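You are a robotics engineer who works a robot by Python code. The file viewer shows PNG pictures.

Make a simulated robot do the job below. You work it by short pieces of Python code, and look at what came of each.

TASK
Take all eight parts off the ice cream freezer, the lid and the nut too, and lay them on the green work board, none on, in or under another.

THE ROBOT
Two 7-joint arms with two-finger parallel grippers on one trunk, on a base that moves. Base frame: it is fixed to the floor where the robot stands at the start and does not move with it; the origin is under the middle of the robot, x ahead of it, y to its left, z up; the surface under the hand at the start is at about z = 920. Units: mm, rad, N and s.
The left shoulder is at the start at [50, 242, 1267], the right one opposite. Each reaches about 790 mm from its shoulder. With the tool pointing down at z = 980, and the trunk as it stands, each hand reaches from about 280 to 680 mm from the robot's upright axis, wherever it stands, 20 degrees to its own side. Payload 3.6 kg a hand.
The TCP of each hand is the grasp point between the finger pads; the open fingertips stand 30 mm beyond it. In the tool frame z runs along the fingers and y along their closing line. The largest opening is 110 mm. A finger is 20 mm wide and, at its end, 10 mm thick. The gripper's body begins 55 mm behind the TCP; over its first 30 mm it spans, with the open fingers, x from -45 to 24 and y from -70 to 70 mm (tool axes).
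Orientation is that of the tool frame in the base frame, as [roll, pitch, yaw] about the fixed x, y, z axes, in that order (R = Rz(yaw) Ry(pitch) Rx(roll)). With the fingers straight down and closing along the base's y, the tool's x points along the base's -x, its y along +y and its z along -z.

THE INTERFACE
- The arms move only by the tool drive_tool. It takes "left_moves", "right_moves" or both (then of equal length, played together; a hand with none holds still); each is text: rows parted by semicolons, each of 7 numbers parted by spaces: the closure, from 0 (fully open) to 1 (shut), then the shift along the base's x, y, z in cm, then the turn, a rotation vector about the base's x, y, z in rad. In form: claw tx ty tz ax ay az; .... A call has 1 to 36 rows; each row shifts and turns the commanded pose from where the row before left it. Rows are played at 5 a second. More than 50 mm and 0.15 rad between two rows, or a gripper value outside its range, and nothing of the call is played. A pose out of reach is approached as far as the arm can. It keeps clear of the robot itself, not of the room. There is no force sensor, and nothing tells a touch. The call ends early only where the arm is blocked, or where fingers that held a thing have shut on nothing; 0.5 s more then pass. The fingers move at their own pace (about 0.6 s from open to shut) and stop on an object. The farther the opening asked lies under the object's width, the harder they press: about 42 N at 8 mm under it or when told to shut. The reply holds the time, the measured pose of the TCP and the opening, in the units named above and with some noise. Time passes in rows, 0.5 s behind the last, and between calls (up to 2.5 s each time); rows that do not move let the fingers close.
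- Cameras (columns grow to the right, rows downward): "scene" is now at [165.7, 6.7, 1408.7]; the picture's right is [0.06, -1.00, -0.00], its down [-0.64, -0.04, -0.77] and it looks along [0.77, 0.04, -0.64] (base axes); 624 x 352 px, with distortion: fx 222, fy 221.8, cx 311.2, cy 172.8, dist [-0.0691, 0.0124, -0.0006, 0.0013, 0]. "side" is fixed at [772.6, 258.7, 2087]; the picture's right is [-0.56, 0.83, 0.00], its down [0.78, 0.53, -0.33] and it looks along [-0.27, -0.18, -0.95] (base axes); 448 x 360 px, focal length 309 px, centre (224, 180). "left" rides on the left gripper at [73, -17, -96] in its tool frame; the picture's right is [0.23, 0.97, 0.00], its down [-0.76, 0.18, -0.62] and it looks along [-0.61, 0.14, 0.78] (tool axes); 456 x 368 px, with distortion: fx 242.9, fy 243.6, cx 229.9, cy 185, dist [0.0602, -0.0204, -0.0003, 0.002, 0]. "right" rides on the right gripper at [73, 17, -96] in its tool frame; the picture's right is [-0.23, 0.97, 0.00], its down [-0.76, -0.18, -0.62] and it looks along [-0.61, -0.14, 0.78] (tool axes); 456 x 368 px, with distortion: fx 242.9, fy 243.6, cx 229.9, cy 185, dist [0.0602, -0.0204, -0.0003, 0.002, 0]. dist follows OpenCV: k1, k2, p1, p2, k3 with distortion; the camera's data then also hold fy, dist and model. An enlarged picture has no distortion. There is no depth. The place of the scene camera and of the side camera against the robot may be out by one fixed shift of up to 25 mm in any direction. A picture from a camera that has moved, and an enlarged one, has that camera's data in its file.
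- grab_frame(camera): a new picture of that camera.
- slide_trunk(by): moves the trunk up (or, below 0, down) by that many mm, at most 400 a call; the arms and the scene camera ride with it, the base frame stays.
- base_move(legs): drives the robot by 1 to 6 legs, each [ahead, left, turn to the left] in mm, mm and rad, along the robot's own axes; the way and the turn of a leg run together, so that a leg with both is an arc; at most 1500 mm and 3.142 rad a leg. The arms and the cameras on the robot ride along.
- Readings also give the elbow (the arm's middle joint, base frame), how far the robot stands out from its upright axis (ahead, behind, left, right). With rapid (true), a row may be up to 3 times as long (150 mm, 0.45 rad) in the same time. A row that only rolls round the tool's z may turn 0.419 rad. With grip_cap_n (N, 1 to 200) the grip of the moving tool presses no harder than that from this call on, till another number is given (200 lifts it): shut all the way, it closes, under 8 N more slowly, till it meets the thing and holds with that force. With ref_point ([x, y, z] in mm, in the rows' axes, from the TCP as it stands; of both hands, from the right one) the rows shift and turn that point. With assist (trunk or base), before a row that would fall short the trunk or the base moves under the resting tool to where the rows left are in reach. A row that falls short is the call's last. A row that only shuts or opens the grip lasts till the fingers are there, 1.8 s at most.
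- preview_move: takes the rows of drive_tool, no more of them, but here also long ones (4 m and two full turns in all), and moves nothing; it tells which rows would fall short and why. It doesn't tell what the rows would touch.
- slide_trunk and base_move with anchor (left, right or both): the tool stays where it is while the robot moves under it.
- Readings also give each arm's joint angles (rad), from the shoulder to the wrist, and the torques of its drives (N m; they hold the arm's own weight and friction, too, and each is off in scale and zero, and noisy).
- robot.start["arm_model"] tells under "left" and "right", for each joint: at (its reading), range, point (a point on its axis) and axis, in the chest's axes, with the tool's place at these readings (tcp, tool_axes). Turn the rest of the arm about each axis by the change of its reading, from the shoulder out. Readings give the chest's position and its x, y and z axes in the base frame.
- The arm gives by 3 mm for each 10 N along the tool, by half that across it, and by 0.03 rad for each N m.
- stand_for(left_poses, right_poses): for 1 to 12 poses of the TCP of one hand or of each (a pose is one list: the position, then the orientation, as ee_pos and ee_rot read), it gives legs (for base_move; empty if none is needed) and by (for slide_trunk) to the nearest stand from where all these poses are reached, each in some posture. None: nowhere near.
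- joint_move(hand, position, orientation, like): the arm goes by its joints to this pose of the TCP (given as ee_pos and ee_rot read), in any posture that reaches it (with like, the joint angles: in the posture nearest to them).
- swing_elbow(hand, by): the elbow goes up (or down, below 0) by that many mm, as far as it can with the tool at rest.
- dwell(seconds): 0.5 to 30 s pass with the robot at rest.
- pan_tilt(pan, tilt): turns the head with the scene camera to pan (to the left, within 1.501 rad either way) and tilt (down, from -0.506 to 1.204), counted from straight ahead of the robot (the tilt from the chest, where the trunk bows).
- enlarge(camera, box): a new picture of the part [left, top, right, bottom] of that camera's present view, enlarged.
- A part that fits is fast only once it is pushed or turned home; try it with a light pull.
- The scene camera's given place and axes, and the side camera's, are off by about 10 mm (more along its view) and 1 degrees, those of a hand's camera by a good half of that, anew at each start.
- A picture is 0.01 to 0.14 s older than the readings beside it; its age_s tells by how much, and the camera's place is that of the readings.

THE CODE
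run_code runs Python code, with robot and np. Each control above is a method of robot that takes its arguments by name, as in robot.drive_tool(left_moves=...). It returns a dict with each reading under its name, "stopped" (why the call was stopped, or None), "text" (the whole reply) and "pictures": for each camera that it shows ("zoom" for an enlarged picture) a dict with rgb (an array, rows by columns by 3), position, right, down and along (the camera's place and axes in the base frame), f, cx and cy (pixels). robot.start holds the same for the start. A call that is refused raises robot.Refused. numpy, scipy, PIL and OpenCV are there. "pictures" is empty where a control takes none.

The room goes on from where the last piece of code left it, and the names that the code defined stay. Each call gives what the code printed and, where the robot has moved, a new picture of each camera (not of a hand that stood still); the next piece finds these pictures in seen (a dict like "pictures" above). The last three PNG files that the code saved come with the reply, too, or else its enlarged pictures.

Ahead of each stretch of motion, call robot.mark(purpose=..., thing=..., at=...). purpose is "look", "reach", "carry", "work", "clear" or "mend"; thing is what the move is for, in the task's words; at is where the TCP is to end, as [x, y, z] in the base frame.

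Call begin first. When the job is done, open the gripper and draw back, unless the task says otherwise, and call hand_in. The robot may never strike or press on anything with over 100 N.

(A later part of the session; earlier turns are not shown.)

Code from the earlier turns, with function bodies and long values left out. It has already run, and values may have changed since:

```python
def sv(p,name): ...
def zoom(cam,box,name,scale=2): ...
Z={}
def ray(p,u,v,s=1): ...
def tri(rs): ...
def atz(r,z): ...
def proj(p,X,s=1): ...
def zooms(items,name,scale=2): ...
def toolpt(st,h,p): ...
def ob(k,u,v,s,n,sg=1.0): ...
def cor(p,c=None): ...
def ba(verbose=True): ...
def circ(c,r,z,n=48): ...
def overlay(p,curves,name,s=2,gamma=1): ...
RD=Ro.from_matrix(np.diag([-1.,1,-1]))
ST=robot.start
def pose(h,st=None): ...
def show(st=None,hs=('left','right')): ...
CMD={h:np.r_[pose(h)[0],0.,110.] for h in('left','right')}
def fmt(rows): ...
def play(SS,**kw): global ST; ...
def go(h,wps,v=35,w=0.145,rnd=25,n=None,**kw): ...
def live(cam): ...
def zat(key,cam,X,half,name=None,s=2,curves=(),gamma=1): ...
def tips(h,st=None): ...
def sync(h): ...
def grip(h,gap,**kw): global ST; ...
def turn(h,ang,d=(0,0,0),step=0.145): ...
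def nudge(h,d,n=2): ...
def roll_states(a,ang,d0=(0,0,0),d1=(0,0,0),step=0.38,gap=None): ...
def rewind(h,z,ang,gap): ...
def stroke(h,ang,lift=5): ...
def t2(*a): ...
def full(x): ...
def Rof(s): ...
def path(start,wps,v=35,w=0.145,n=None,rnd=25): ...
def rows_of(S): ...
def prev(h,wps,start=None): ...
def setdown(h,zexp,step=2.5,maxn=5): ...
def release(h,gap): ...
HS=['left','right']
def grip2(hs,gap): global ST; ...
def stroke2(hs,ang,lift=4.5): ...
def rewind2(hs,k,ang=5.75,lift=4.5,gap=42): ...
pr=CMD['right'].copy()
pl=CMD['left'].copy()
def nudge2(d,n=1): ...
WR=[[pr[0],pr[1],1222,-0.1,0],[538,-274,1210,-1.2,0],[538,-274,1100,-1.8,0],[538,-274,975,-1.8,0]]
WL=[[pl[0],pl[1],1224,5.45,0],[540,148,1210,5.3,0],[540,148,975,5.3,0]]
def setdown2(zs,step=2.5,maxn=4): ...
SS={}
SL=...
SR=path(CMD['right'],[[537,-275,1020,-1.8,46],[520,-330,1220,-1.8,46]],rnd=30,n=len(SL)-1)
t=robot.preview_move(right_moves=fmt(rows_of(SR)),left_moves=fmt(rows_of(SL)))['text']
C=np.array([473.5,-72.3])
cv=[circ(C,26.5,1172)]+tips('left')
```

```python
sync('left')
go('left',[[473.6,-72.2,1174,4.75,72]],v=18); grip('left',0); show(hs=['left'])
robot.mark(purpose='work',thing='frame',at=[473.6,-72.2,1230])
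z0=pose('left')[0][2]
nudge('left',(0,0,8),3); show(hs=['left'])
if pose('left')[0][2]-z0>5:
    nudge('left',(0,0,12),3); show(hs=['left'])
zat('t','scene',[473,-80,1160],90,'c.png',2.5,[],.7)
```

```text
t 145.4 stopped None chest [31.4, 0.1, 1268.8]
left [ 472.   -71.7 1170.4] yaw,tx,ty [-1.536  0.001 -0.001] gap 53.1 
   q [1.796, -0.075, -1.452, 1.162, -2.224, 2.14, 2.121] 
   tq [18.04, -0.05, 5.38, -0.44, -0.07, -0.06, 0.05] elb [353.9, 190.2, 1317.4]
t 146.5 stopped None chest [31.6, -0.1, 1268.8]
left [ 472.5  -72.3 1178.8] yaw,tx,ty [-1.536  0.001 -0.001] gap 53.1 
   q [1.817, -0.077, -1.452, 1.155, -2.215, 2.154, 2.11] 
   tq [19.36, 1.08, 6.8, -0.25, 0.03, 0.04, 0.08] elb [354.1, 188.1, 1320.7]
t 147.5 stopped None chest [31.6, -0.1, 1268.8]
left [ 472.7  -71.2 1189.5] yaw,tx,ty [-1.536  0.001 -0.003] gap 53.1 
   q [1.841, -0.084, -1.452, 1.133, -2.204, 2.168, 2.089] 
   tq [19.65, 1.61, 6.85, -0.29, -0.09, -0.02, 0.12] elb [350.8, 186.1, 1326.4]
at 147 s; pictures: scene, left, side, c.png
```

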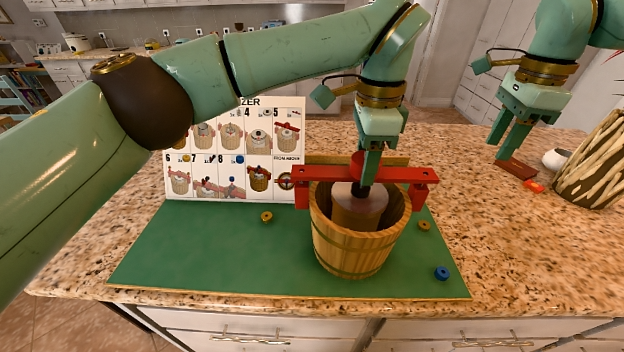

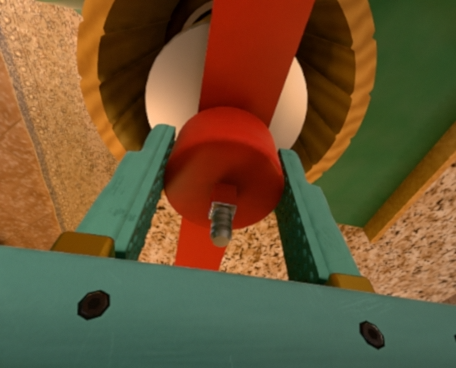

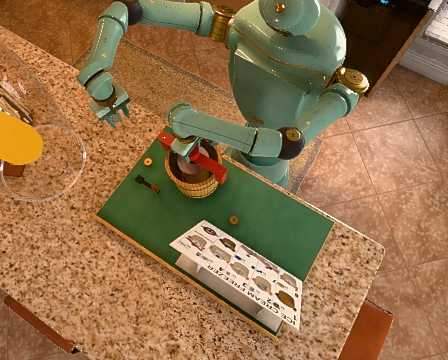

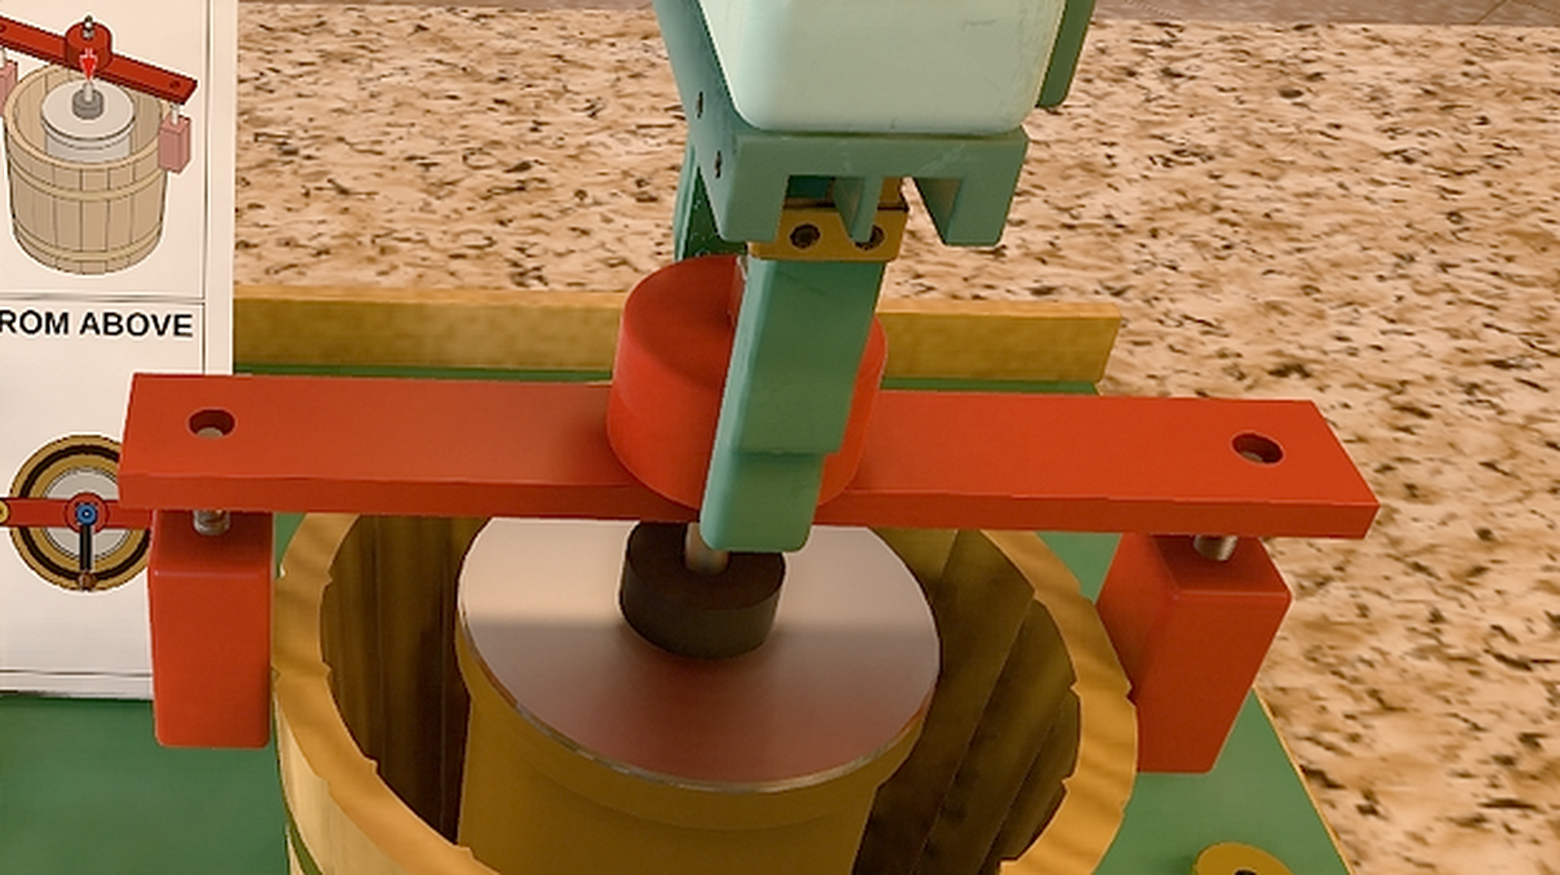

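```python
sync('left'); p=CMD['left'].copy()
robot.mark(purpose='carry',thing='frame',at=[532,320,972])
W=[[p[0],p[1],1250,4.75,0],[528,320,1225,4.745,0],[532,320,984,4.745,0]]
S=path(p,W,v=34,rnd=[22,60])
t=robot.preview_move(left_moves=fmt(rows_of(S)))['text']; print(t); assert 'every' in t
print(S[:4,:3].round())
play({'left':S}); show(hs=['left'])
setdown2({'left':970})
zat('s13','scene',[473,-72,1110],70,'a.png',2.5,[],.7); zat('d13','side',[473,-72,1110],38,'b.png',2.5,[],.7)
```

```text
every row is in reach
[[ 473.  -71. 1190.]
 [ 473.  -71. 1203.]
 [ 473.  -71. 1229.]
 [ 476.  -50. 1249.]]
t 152.2 stopped None chest [31.8, 0.1, 1269.1]
left [529.3 320.  986.8] yaw,tx,ty [-1.537  0.    -0.001] gap 53.1 
   q [1.459, 0.838, -1.552, 1.421, -2.204, 1.712, 1.674] 
   tq [19.6, 0.92, 7.62, 0.85, -0.15, -0.01, 0.09] elb [276.3, 452.3, 1221.4]
left [530.2 319.4 971. ] 970.0 [18.21, 0.53, 6.87, 0.87, -0.14, -0.35, 0.12]
left [530.3 319.4 971. ] 967.5 [14.65, -0.22, 4.8, 0.35, -0.23, -0.48, 0.09]
at 154 s; pictures: scene, left, side, a.png, b.png
```

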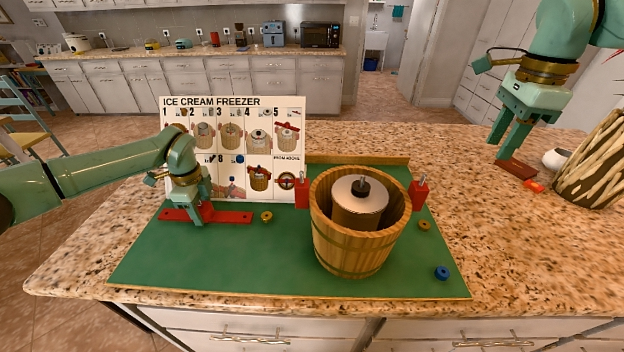

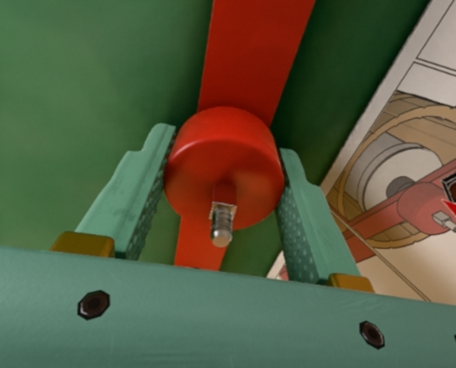

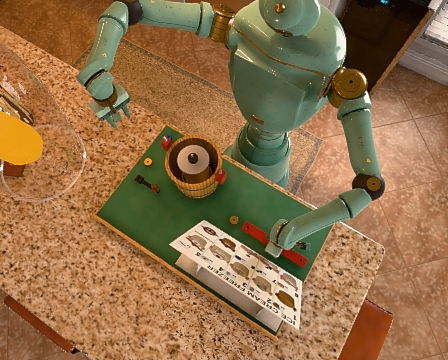

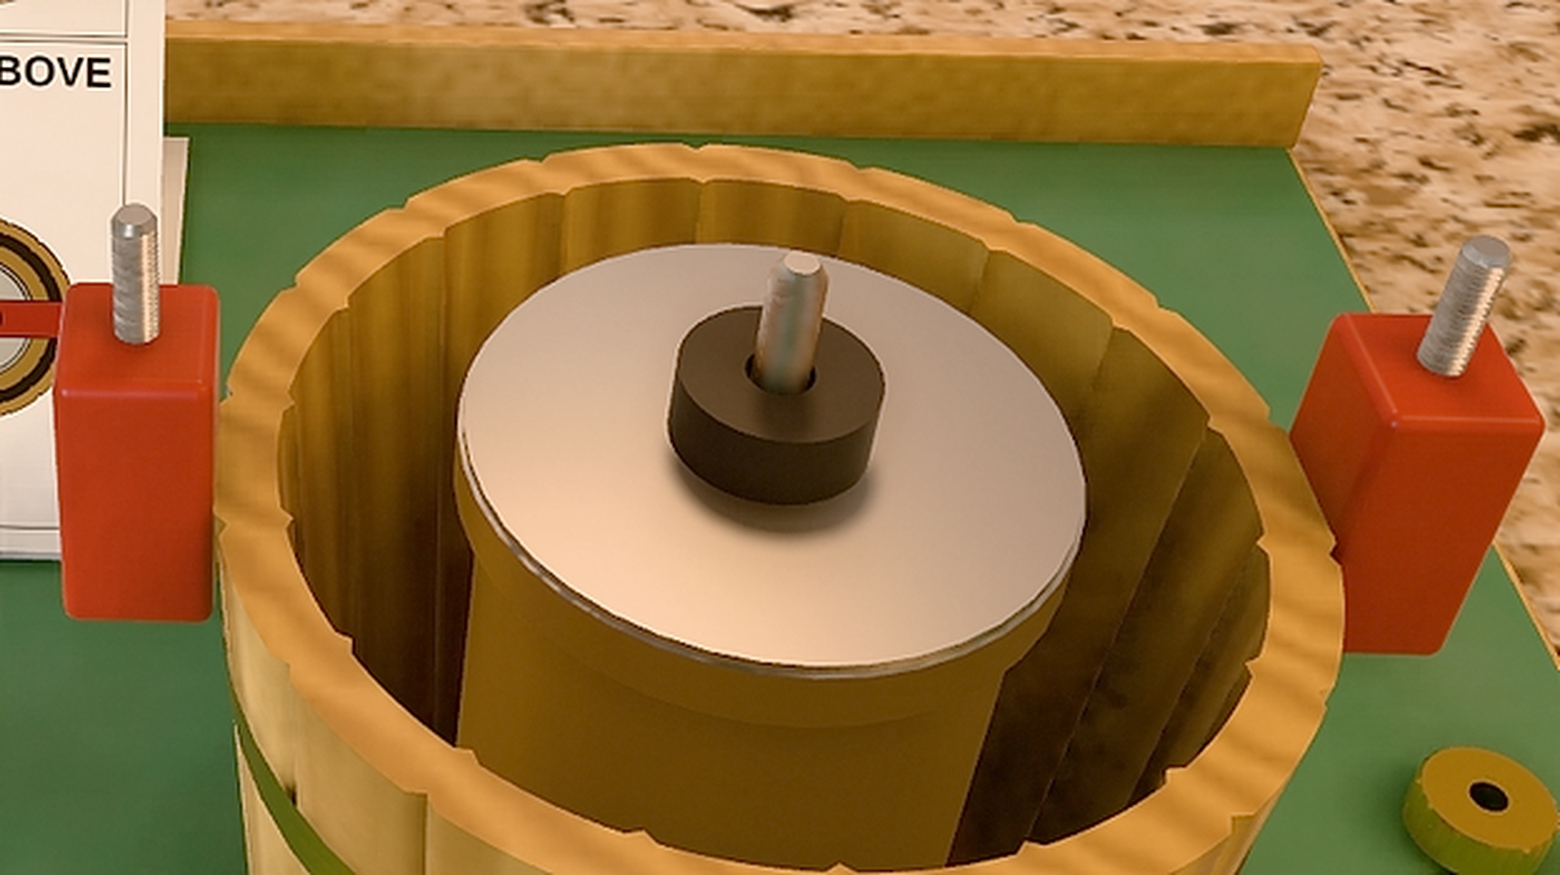

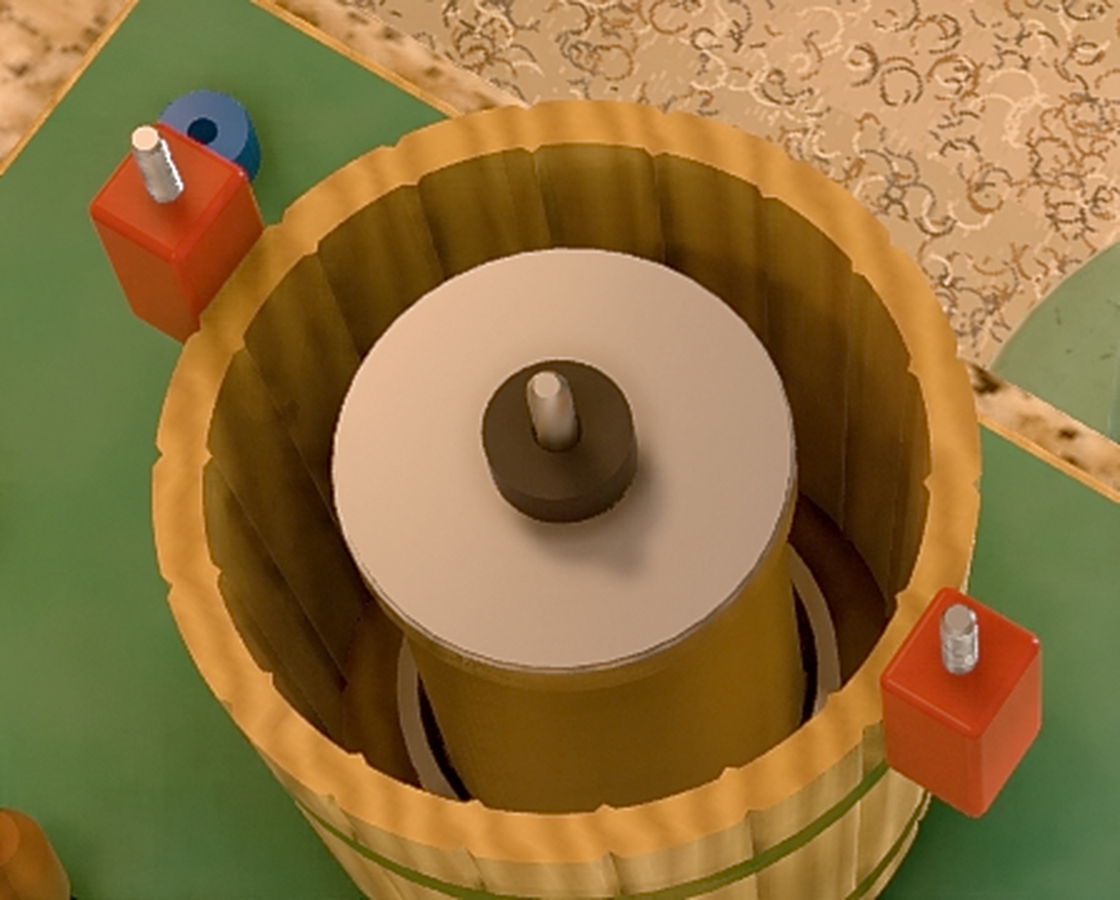

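```python
sh=t2(('s13',802,263,2.5),('d13',547,384,2.5)); kn=t2(('s13',780,372,2.5),('d13',558,430,2.5)); print(sh,kn)
K=kn[0]
cv=[circ(K,18,K[2]),circ(K,18,K[2]-16),circ(K,55,K[2]-16),circ(K,55,K[2]-30),circ(K,52,K[2]-30),circ(K,52,950)]
overlay(Z['s13'],cv,'a.png',2.5,.7);overlay(Z['d13'],cv,'b.png',2.5,.7)
robot.mark(purpose='clear',thing='frame',at=[530,320,971])
release('left',68)
robot.mark(purpose='reach',thing='lid',at=[473.5,-72.2,K[2]+17])
S=path(CMD['left'],[[530,320,1050,4.745,68],[520,290,1225,4.745,56],[473.5,-72.2,1222,4.745,56],[473.5,-72.2,1170,4.745,56]],rnd=[15,70,25])
t=robot.preview_move(left_moves=fmt(rows_of(S)))['text']; print(t); assert 'every' in t
play({'left':S}); show(hs=['left'])
zat('t','left',K,110,'c.png',2,cv[:2]+tips('left'),.7)
```

```text
(array([ 472.4,  -71.9, 1151.4]), [0.1, 0.1]) (array([ 472.9,  -71.7, 1126.4]), [0.0, 0.0])
every row is in reach
t 159.2 stopped None chest [31.1, -0.2, 1267.5]
left [ 472.7  -71.6 1169.2] yaw,tx,ty [-1.537  0.004 -0.   ] gap 55.7 
   q [1.803, -0.075, -1.466, 1.162, -2.206, 2.126, 2.126] 
   tq [17.12, 0.49, 5.28, -0.17, -0.12, -0.06, 0.09] elb [357.9, 186.0, 1316.2]
at 159 s; pictures: scene, left, side, a.png, b.png, c.png
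```

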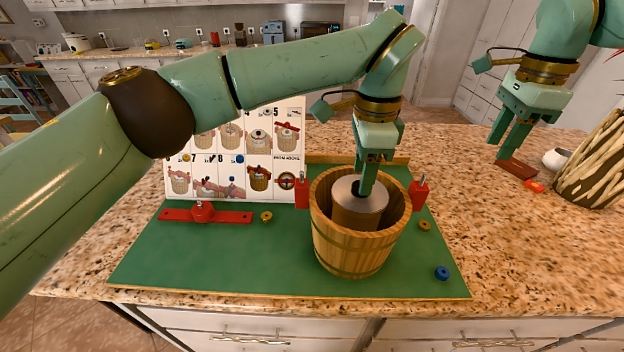

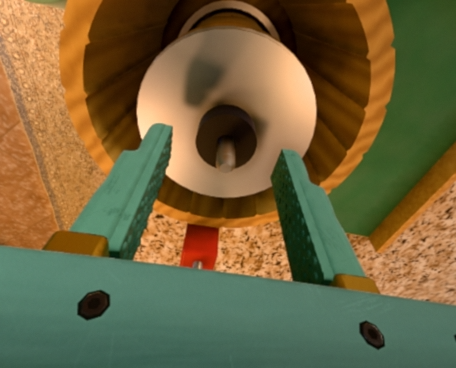

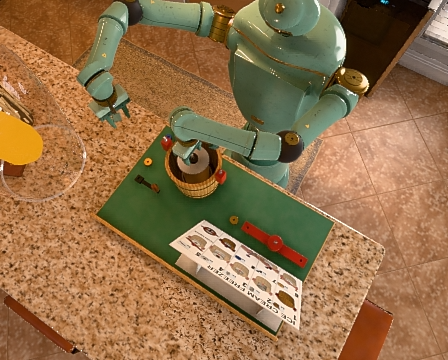

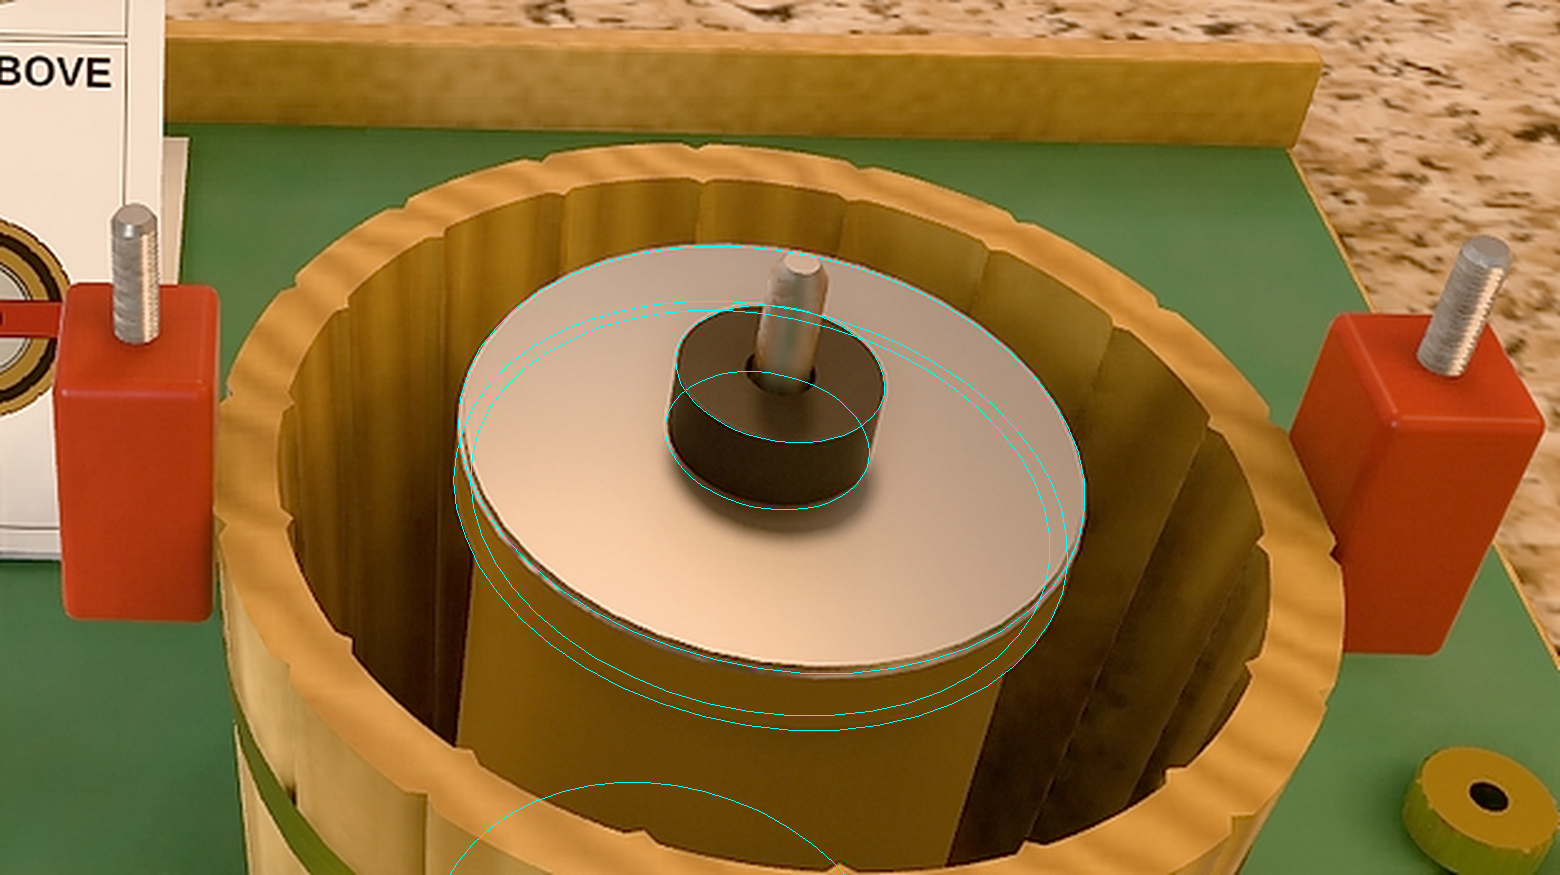

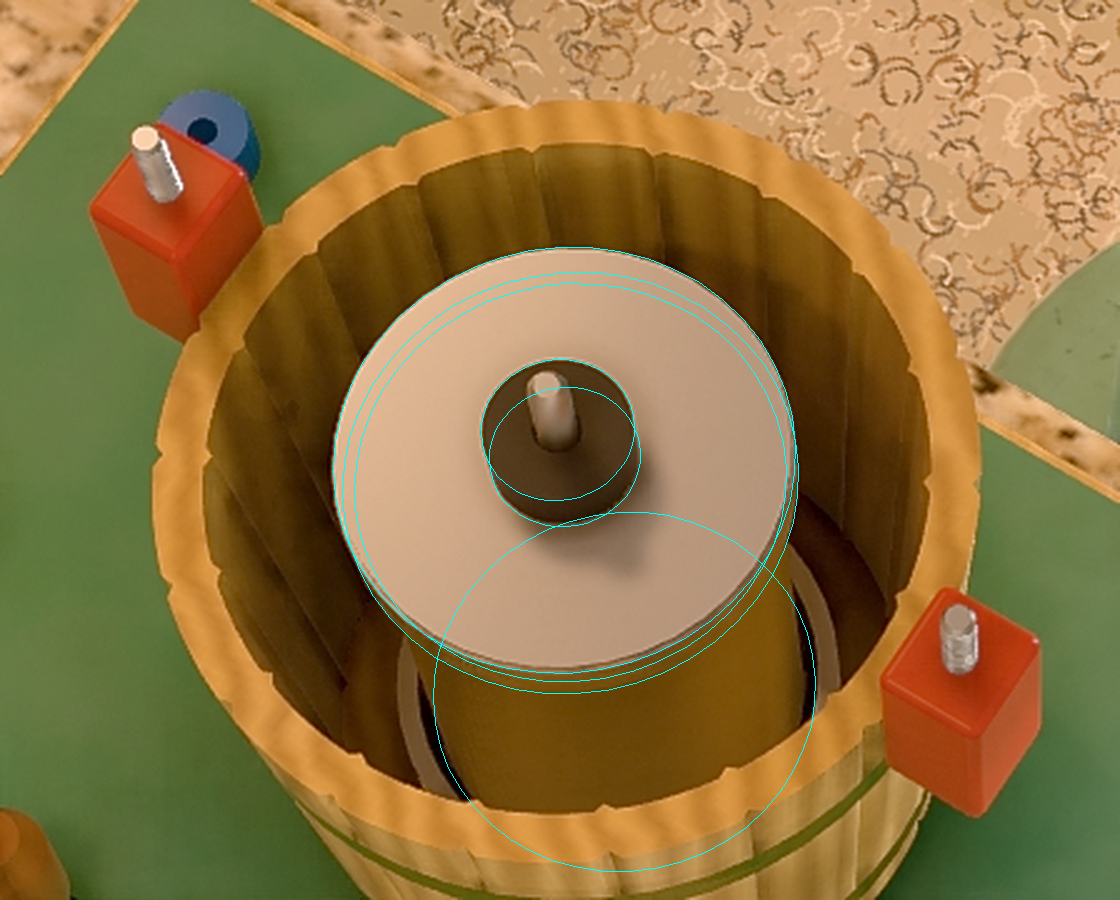

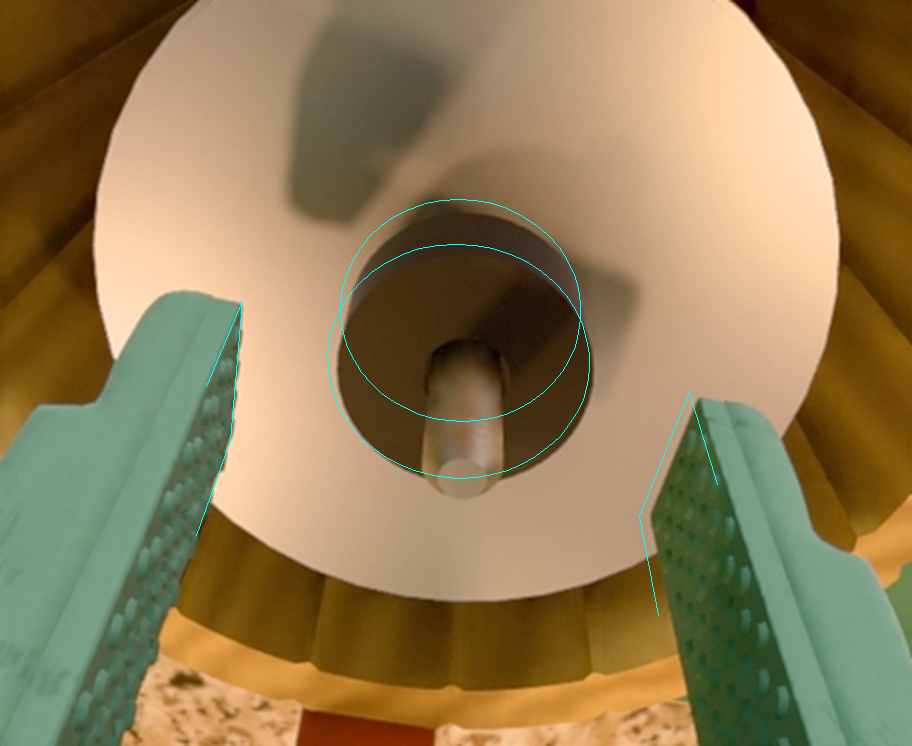

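```python
sync('left')
go('left',[[473.3,-72,1145,4.745,56]],v=14); grip('left',0); show(hs=['left'])
ZL=pose('left')[0][2]
robot.mark(purpose='work',thing='lid',at=[473.3,-72,1225])
nudge('left',(0,0,7),3); show(hs=['left'])
cv=[circ(K,55,K[2]-16),circ(K,55,K[2]-30),circ(K,3.5,1151.4)]
zat('t','scene',[473,-72,1110],70,'a.png',2,cv,.7); zat('t','side',[473,-72,1110],38,'b.png',2,cv,.7);zat('t','left',K,110,'c.png',2,cv[2:],.7)
```

```text
t 161.1 stopped None chest [30.4, 0.9, 1269.1]
left [ 473.4  -72.3 1144.6] yaw,tx,ty [-1.537  0.002 -0.001] gap 33.7 
   q [1.733, -0.073, -1.449, 1.182, -2.269, 2.115, 2.142] 
   tq [18.12, -0.69, 5.87, 0.11, 0.13, 0.2, 0.09] elb [359.4, 189.9, 1294.5]
t 161.9 stopped None chest [30.6, 0.7, 1269.0]
left [ 473.8  -72.6 1149.6] yaw,tx,ty [-1.537  0.004  0.002] gap 33.7 
   q [1.744, -0.073, -1.449, 1.178, -2.264, 2.122, 2.135] 
   tq [20.66, 0.13, 7.44, -0.12, -0.07, 0.0, 0.1] elb [356.7, 187.4, 1301.9]
at 162 s; pictures: scene, left, side, a.png, b.png, c.png
```

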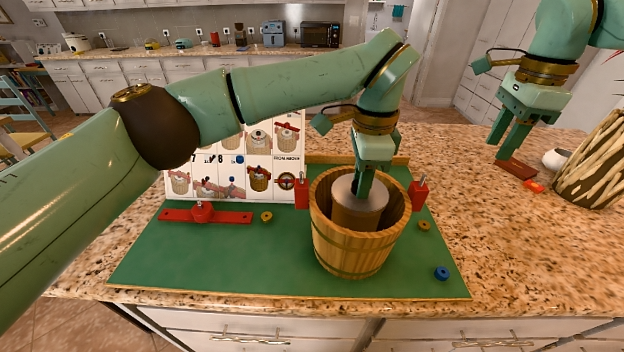

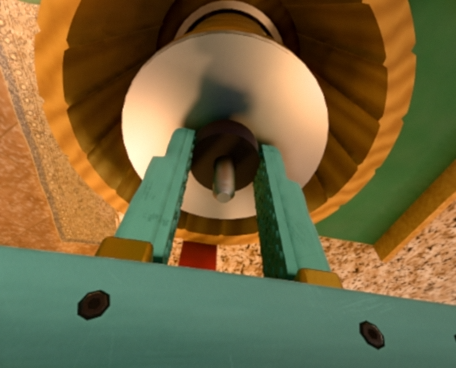

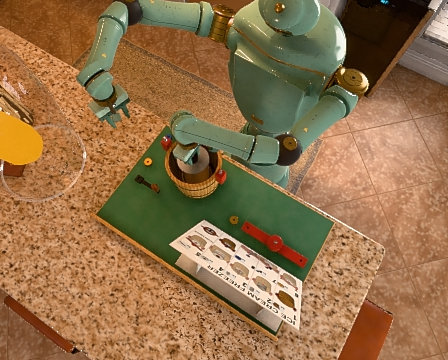

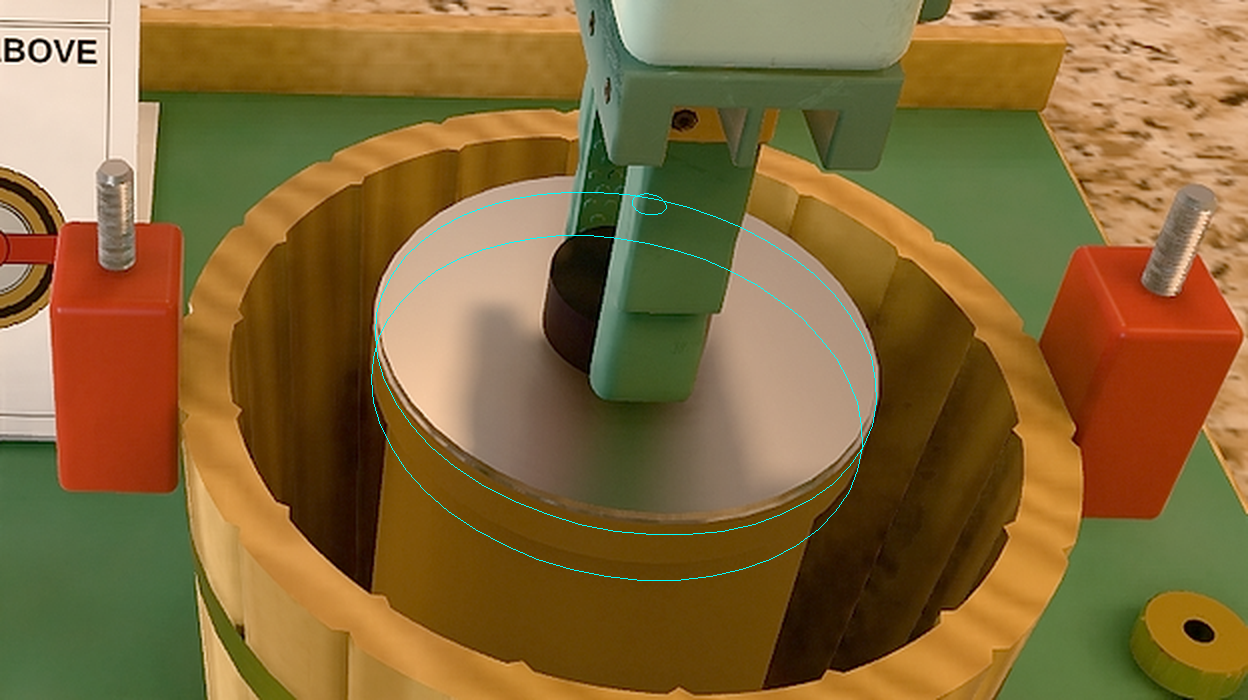

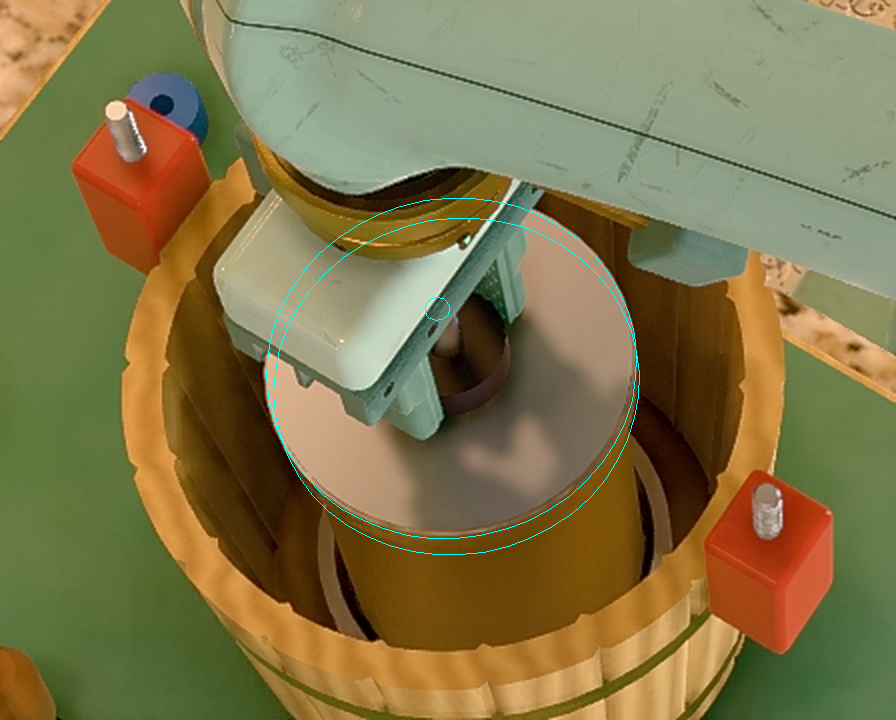

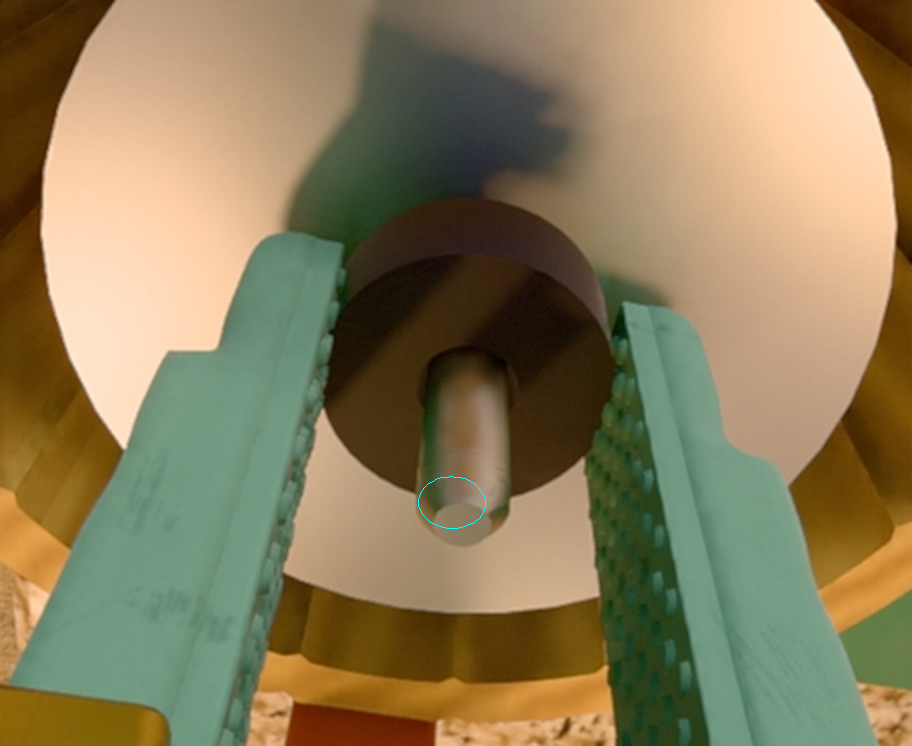

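```python
q=cor(Z['t'])
def aty(r,y):
    o,d=r; return (o+d*(y-o[1])/d[1]).round(1)
k0=atz(ray(q,468,387,2),1131.4); print(k0, aty(ray(q,463,524,2),k0[1]))
zat('t2','left',[473,-20,960],60,'c.png',2,[],.6)
```

```text
[ 473.8  -70.3 1131.4] [ 473.9  -70.3 1155.9]
at 162 s; pictures: c.png
```

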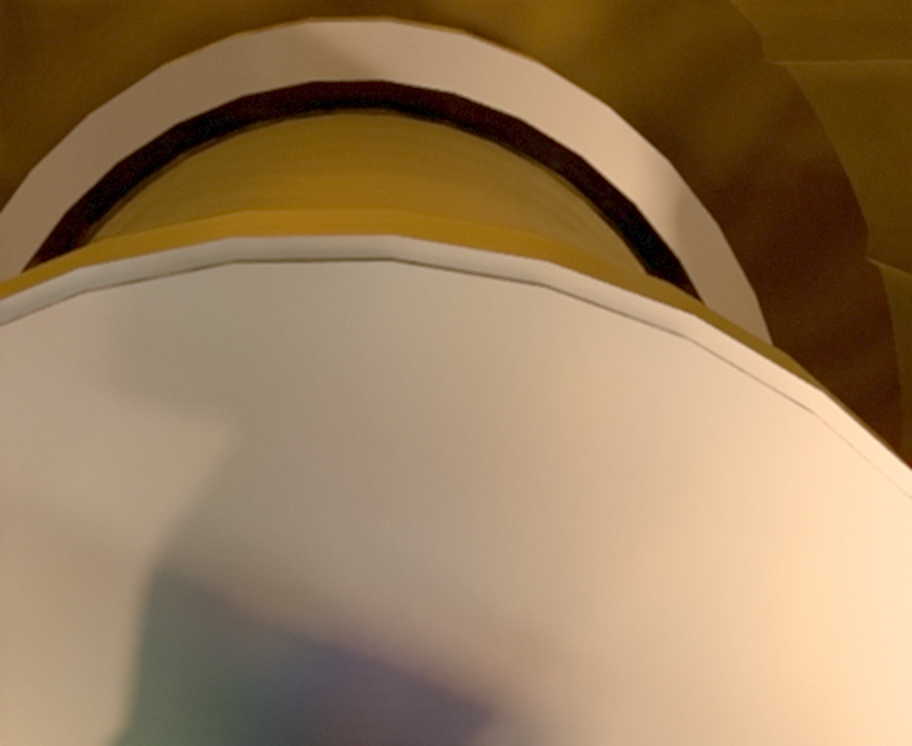

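```python
def hold_state(az,tilt,back=0,up=0):
    a=np.pi/2-tilt; s=full([0,0,0,az-np.pi,0,a*np.sin(az),-a*np.cos(az)])
    Rm=(Rof(s)*RD); s[:3]=np.array([473.3,-72,1152.4+up])-Rm.apply([-10,0,22+back]); return s
sync('left'); sync('right')
for azd in(45,55):
    az=np.radians(azd); tl=np.radians(15)
    h0=hold_state(az,tl,45,5); h1=hold_state(az,tl,0,5); h2=hold_state(az,tl,0,0); hm=hold_state(az,tl,110,25)
    print(h0.round(2),h2.round(2),(Rof(h2)*RD).as_matrix().round(2).tolist())
    SR=path(CMD['right'],[hm,h0],rnd=40); n=len(SR)-1
    pl=CMD['left'].copy(); e=pl.copy(); e[3]=az+np.pi; e[2]=1145
    SL=path(pl,[e],n=n)
    SR=np.vstack([SR,path(h0,[h1],n=5)[1:],h2]); SL=np.vstack([SL]+[e]*6)
    print(n,robot.preview_move(right_moves=fmt(rows_of(SR)),left_moves=fmt(rows_of(SL)))['text'])
```

```text
[ 429.37 -115.93 1184.4    -2.36    0.      0.93   -0.93] [ 460.1   -85.2  1167.75   -2.36    0.      0.93   -0.93] [[0.18, 0.71, 0.68], [0.18, -0.71, 0.68], [0.97, 0.0, -0.26]]
14 right hand would fall short: row 11 (row 11: joint 4 at its end (1 is at the shoulder); short by 24.0 mm and 0.14 rad; another posture of the arm reaches the last pose; with assist the robot looks for a place from which the rows are in reach)
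[ 437.66 -122.89 1184.4    -2.18    0.      1.07   -0.75] [ 462.6   -87.29 1167.75   -2.18    0.      1.07   -0.75] [[0.15, 0.82, 0.55], [0.21, -0.57, 0.79], [0.97, 0.0, -0.26]]
13 every row is in reach
at 162 s; pictures: scene, side
```

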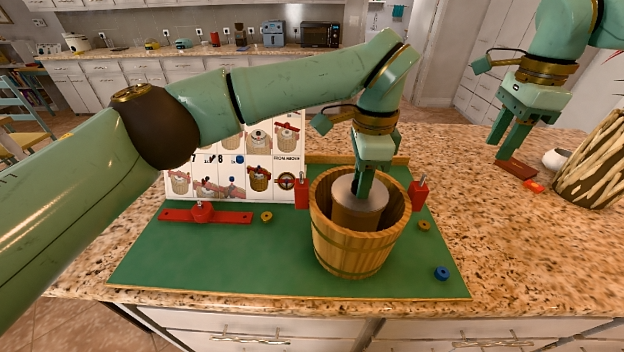

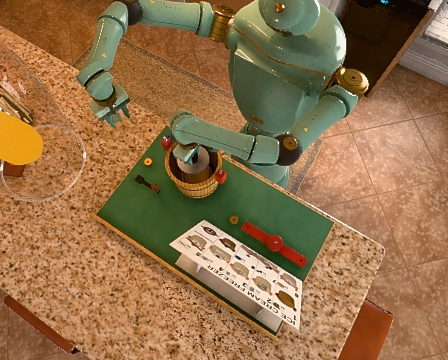

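```python
def boxd(p,lo,hi): return np.linalg.norm(np.maximum(0,np.maximum(np.array(lo)-p,p-np.array(hi))),axis=-1)
BOX=[((-11,-16,-55),(11,16,30)),((-24,-70,-105),(24,70,-55)),((-45,-22,-115),(0,22,-55)),((-45,-45,-200),(45,45,-105))]
ENV=np.array(circ([476.8,-184.6],4,1158,8)+circ([469,40.4],4,1159,8)+circ([476.8,-184.6],18,1133,16)+circ([473,-72],100,1104))
def clear(S):
    return [round(float(min(boxd((Rof(s)*RD).inv().apply(ENV-s[:3]),*b).min() for b in BOX)),1) for s in S]
for azd,tld in((52,19),(54,20)):
    az=np.radians(azd); tl=np.radians(tld)
    h0=hold_state(az,tl,38,5); h1=hold_state(az,tl,0,5); h2=hold_state(az,tl,0,0); hm=hold_state(az,tl,85,25)
    SR=path(CMD['right'],[hm,h0],rnd=40,w=.13); n=len(SR)-1
    pl=CMD['left'].copy(); e=pl.copy(); e[3]=az+np.pi; e[2]=1145
    SL=path(pl,[e],n=n)
    SR2=np.vstack([SR,path(h0,[h1],n=5)[1:],h2]); SL2=np.vstack([SL]+[e]*6)
    print(n,robot.preview_move(right_moves=fmt(rows_of(SR2)),left_moves=fmt(rows_of(SL2)))['text'],clear(SR2))
```

```text
14 every row is in reach [129.0, 121.9, 108.1, 91.3, 74.1, 59.6, 50.1, 44.2, 39.7, 39.1, 44.2, 55.1, 63.7, 43.5, 32.8, 28.7, 21.2, 15.1, 12.7, 12.6, 7.9]
13 every row is in reach [129.0, 121.3, 106.6, 88.1, 70.2, 56.1, 48.2, 41.9, 39.5, 42.6, 52.7, 62.8, 43.6, 32.4, 28.5, 21.7, 16.6, 14.6, 14.5, 9.8]
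at 162 s; pictures: scene, side
```

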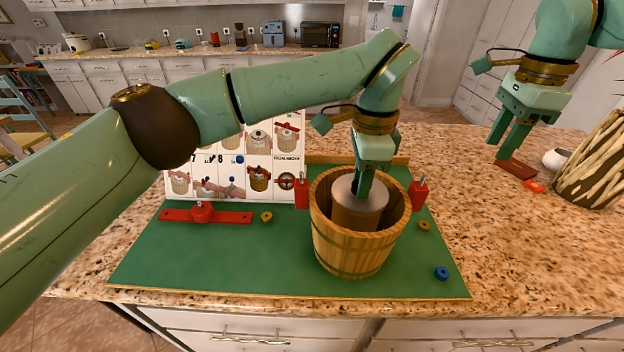

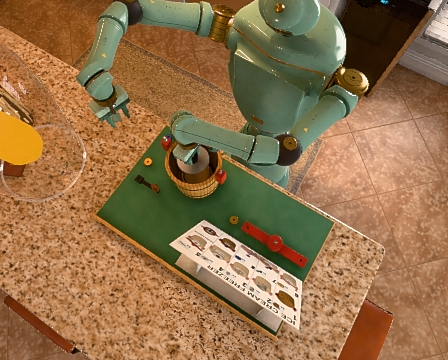

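```python
robot.mark(purpose='reach',thing="dasher's shaft, to hold the can down",at=[float(x) for x in h2[:3]])
e1=e.copy(); e1[2]=pl[2]-1
SL=np.vstack([path(pl,[e1],n=n-3),np.linspace(e1,e,4)[1:]])
play({'right':SR,'left':SL}); show(); print(CMD)
cv=tips('right')+tips('left')+[circ([473.3,-72],3.5,1151.4)]
zat('t','scene',[465,-85,1180],90,'a.png',2,cv,.7); zat('t','right',[473,-72,1151],80,'b.png',2,cv,.7);zat('t','left',[473,-72,1151],80,'c.png',2,cv,.7)
```

```text
t 164.9 stopped None chest [33.2, 0.3, 1267.0]
left [ 474.8  -72.9 1144.8] yaw,tx,ty [-2.197  0.001  0.001] gap 33.7 
   q [1.787, -0.07, -1.524, 1.176, -2.143, 2.035, 1.518] 
   tq [20.27, 0.29, 7.47, -1.09, -0.16, -0.05, 0.1] elb [357.5, 190.1, 1307.2]
right [ 441.8 -115.4 1186.1] yaw,tx,ty [-2.704  0.867 -1.014] gap 0.0 
   q [1.552, 1.161, -1.513, 2.349, -2.332, 0.487, 0.504] 
   tq [10.34, 0.6, 7.81, 0.39, -0.41, -0.7, 0.07] elb [202.7, -516.7, 1252.5]
{'left': array([ 473.8       ,  -72.6       , 1145.        ,    4.08407045,
          0.        ,    0.        ,    0.        ]), 'right': array([ 442.17009611, -114.8466369 , 1187.31813481,   -2.19911486,
          0.        ,    0.98840072,   -0.71811516])}
at 165 s; pictures: scene, right, left, side, a.png, b.png, c.png
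```

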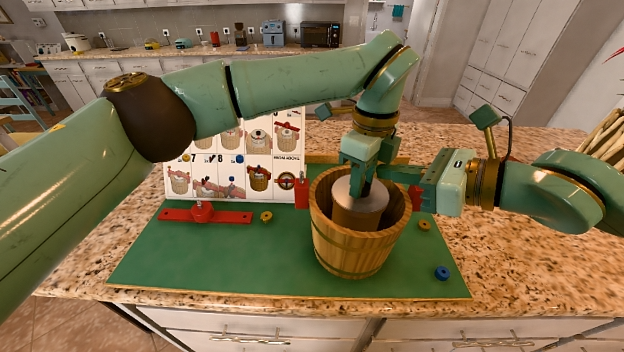

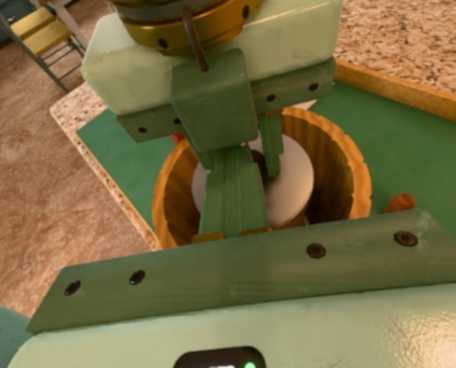

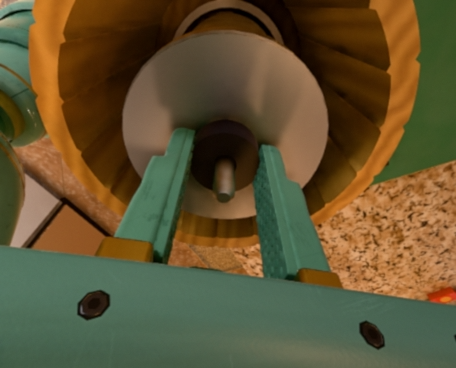

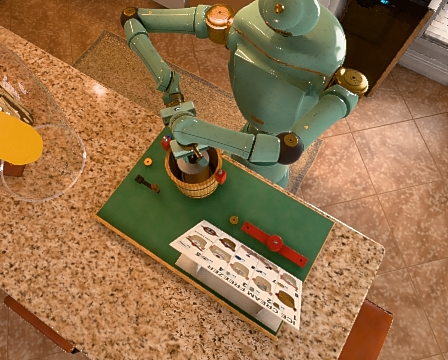

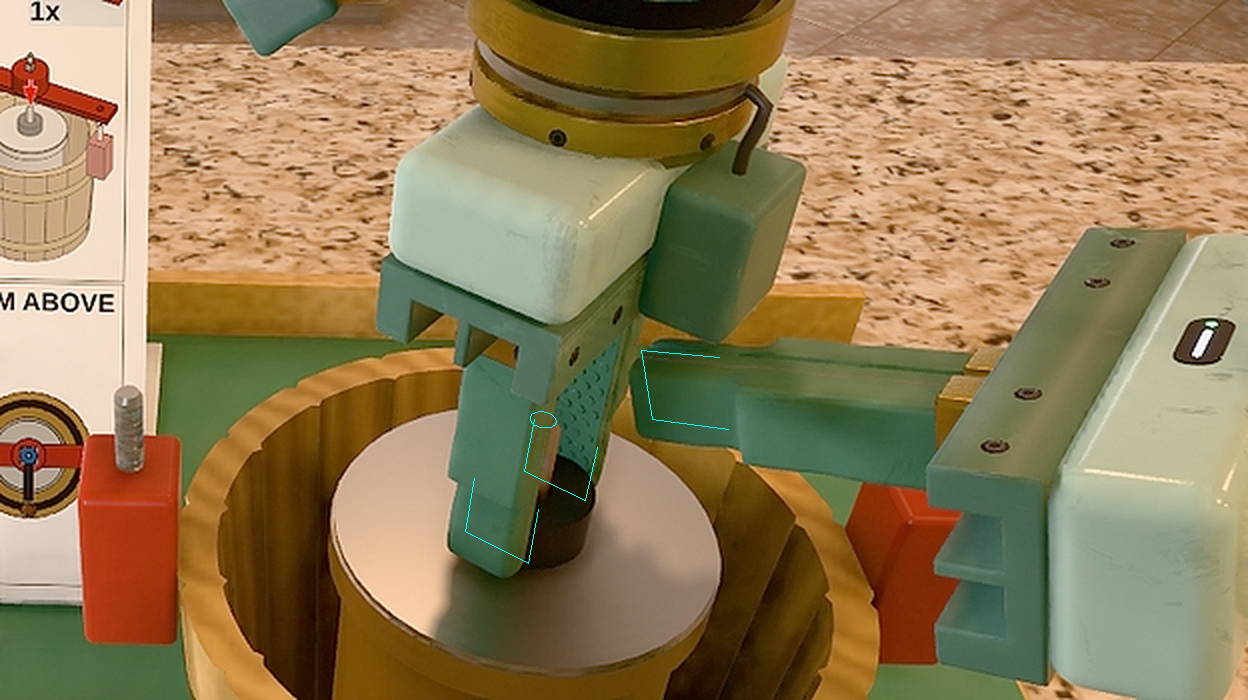

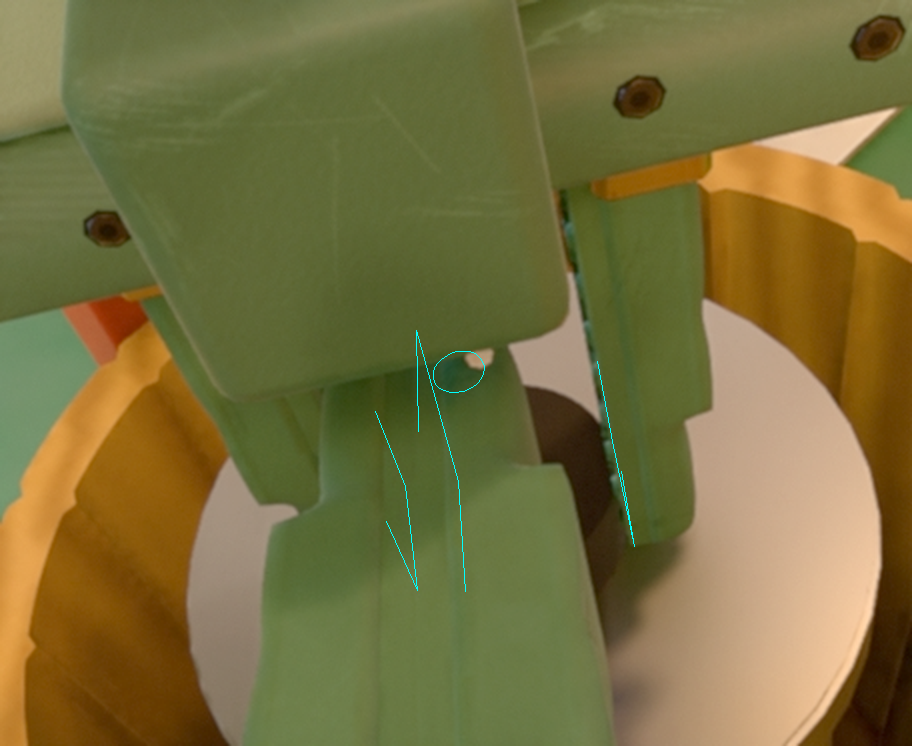

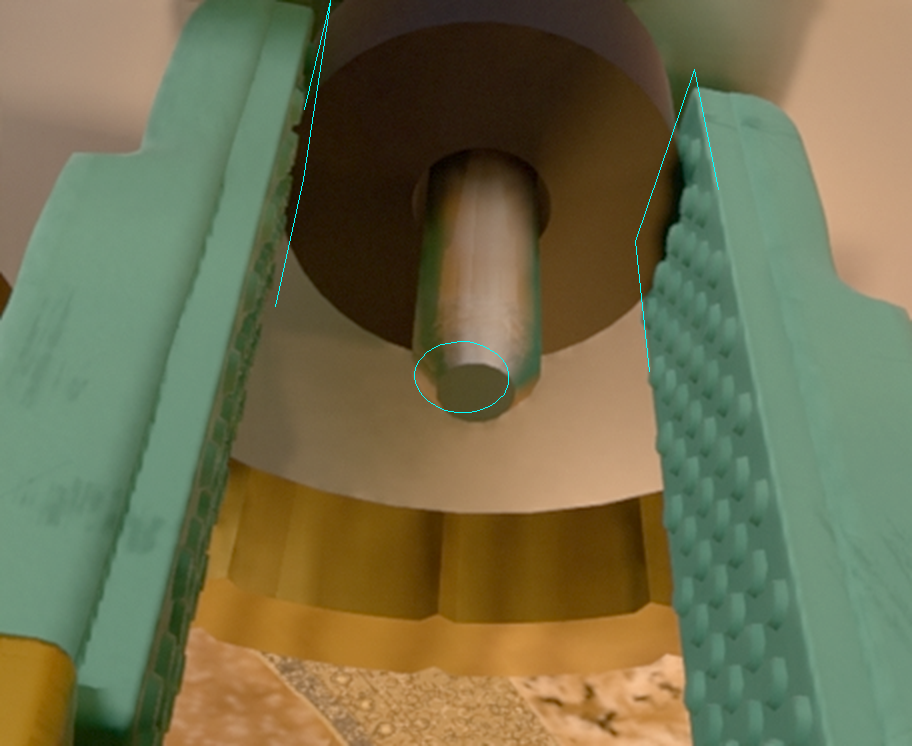

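```python
sync('right')
off=full([1.2,-0.8,0])
a=h1+off; a[2]-=1; b=h2+off; b[2]-=1.5
S=np.vstack([path(CMD['right'],[a],n=6),np.linspace(a,b,3)[1:]])
play({'right':S}); show(); print(CMD['right'])
cv=tips('right')+tips('left')+[circ([473.3,-72],3.5,1151.4)]
zat('t','scene',[465,-85,1180],90,'a.png',2,cv,.7);zat('t','left',[473,-72,1151],80,'c.png',2,cv,.7)
```

```text
t 167.0 stopped None chest [30.7, 0.4, 1267.5]
left [ 473.9  -72.9 1148.7] yaw,tx,ty [-2.197 -0.    -0.   ] gap 33.7 
   q [1.792, -0.07, -1.522, 1.176, -2.142, 2.039, 1.515] 
   tq [17.3, 0.19, 5.52, -0.17, -0.16, -0.1, 0.19] elb [355.3, 191.0, 1308.9]
right [ 464.7  -86.7 1169.5] yaw,tx,ty [-2.706  0.865 -1.018] gap 0.0 
   q [1.47, 1.023, -1.478, 2.255, -2.463, 0.522, 0.562] 
   tq [12.15, 0.22, 7.8, 0.47, -0.3, -0.68, 0.01] elb [234.8, -493.1, 1236.1]
[ 464.35891975  -86.75799951 1167.82136936   -2.19911486    0.
    0.98840072   -0.71811516]
at 167 s; pictures: scene, right, left, side, a.png, c.png
```

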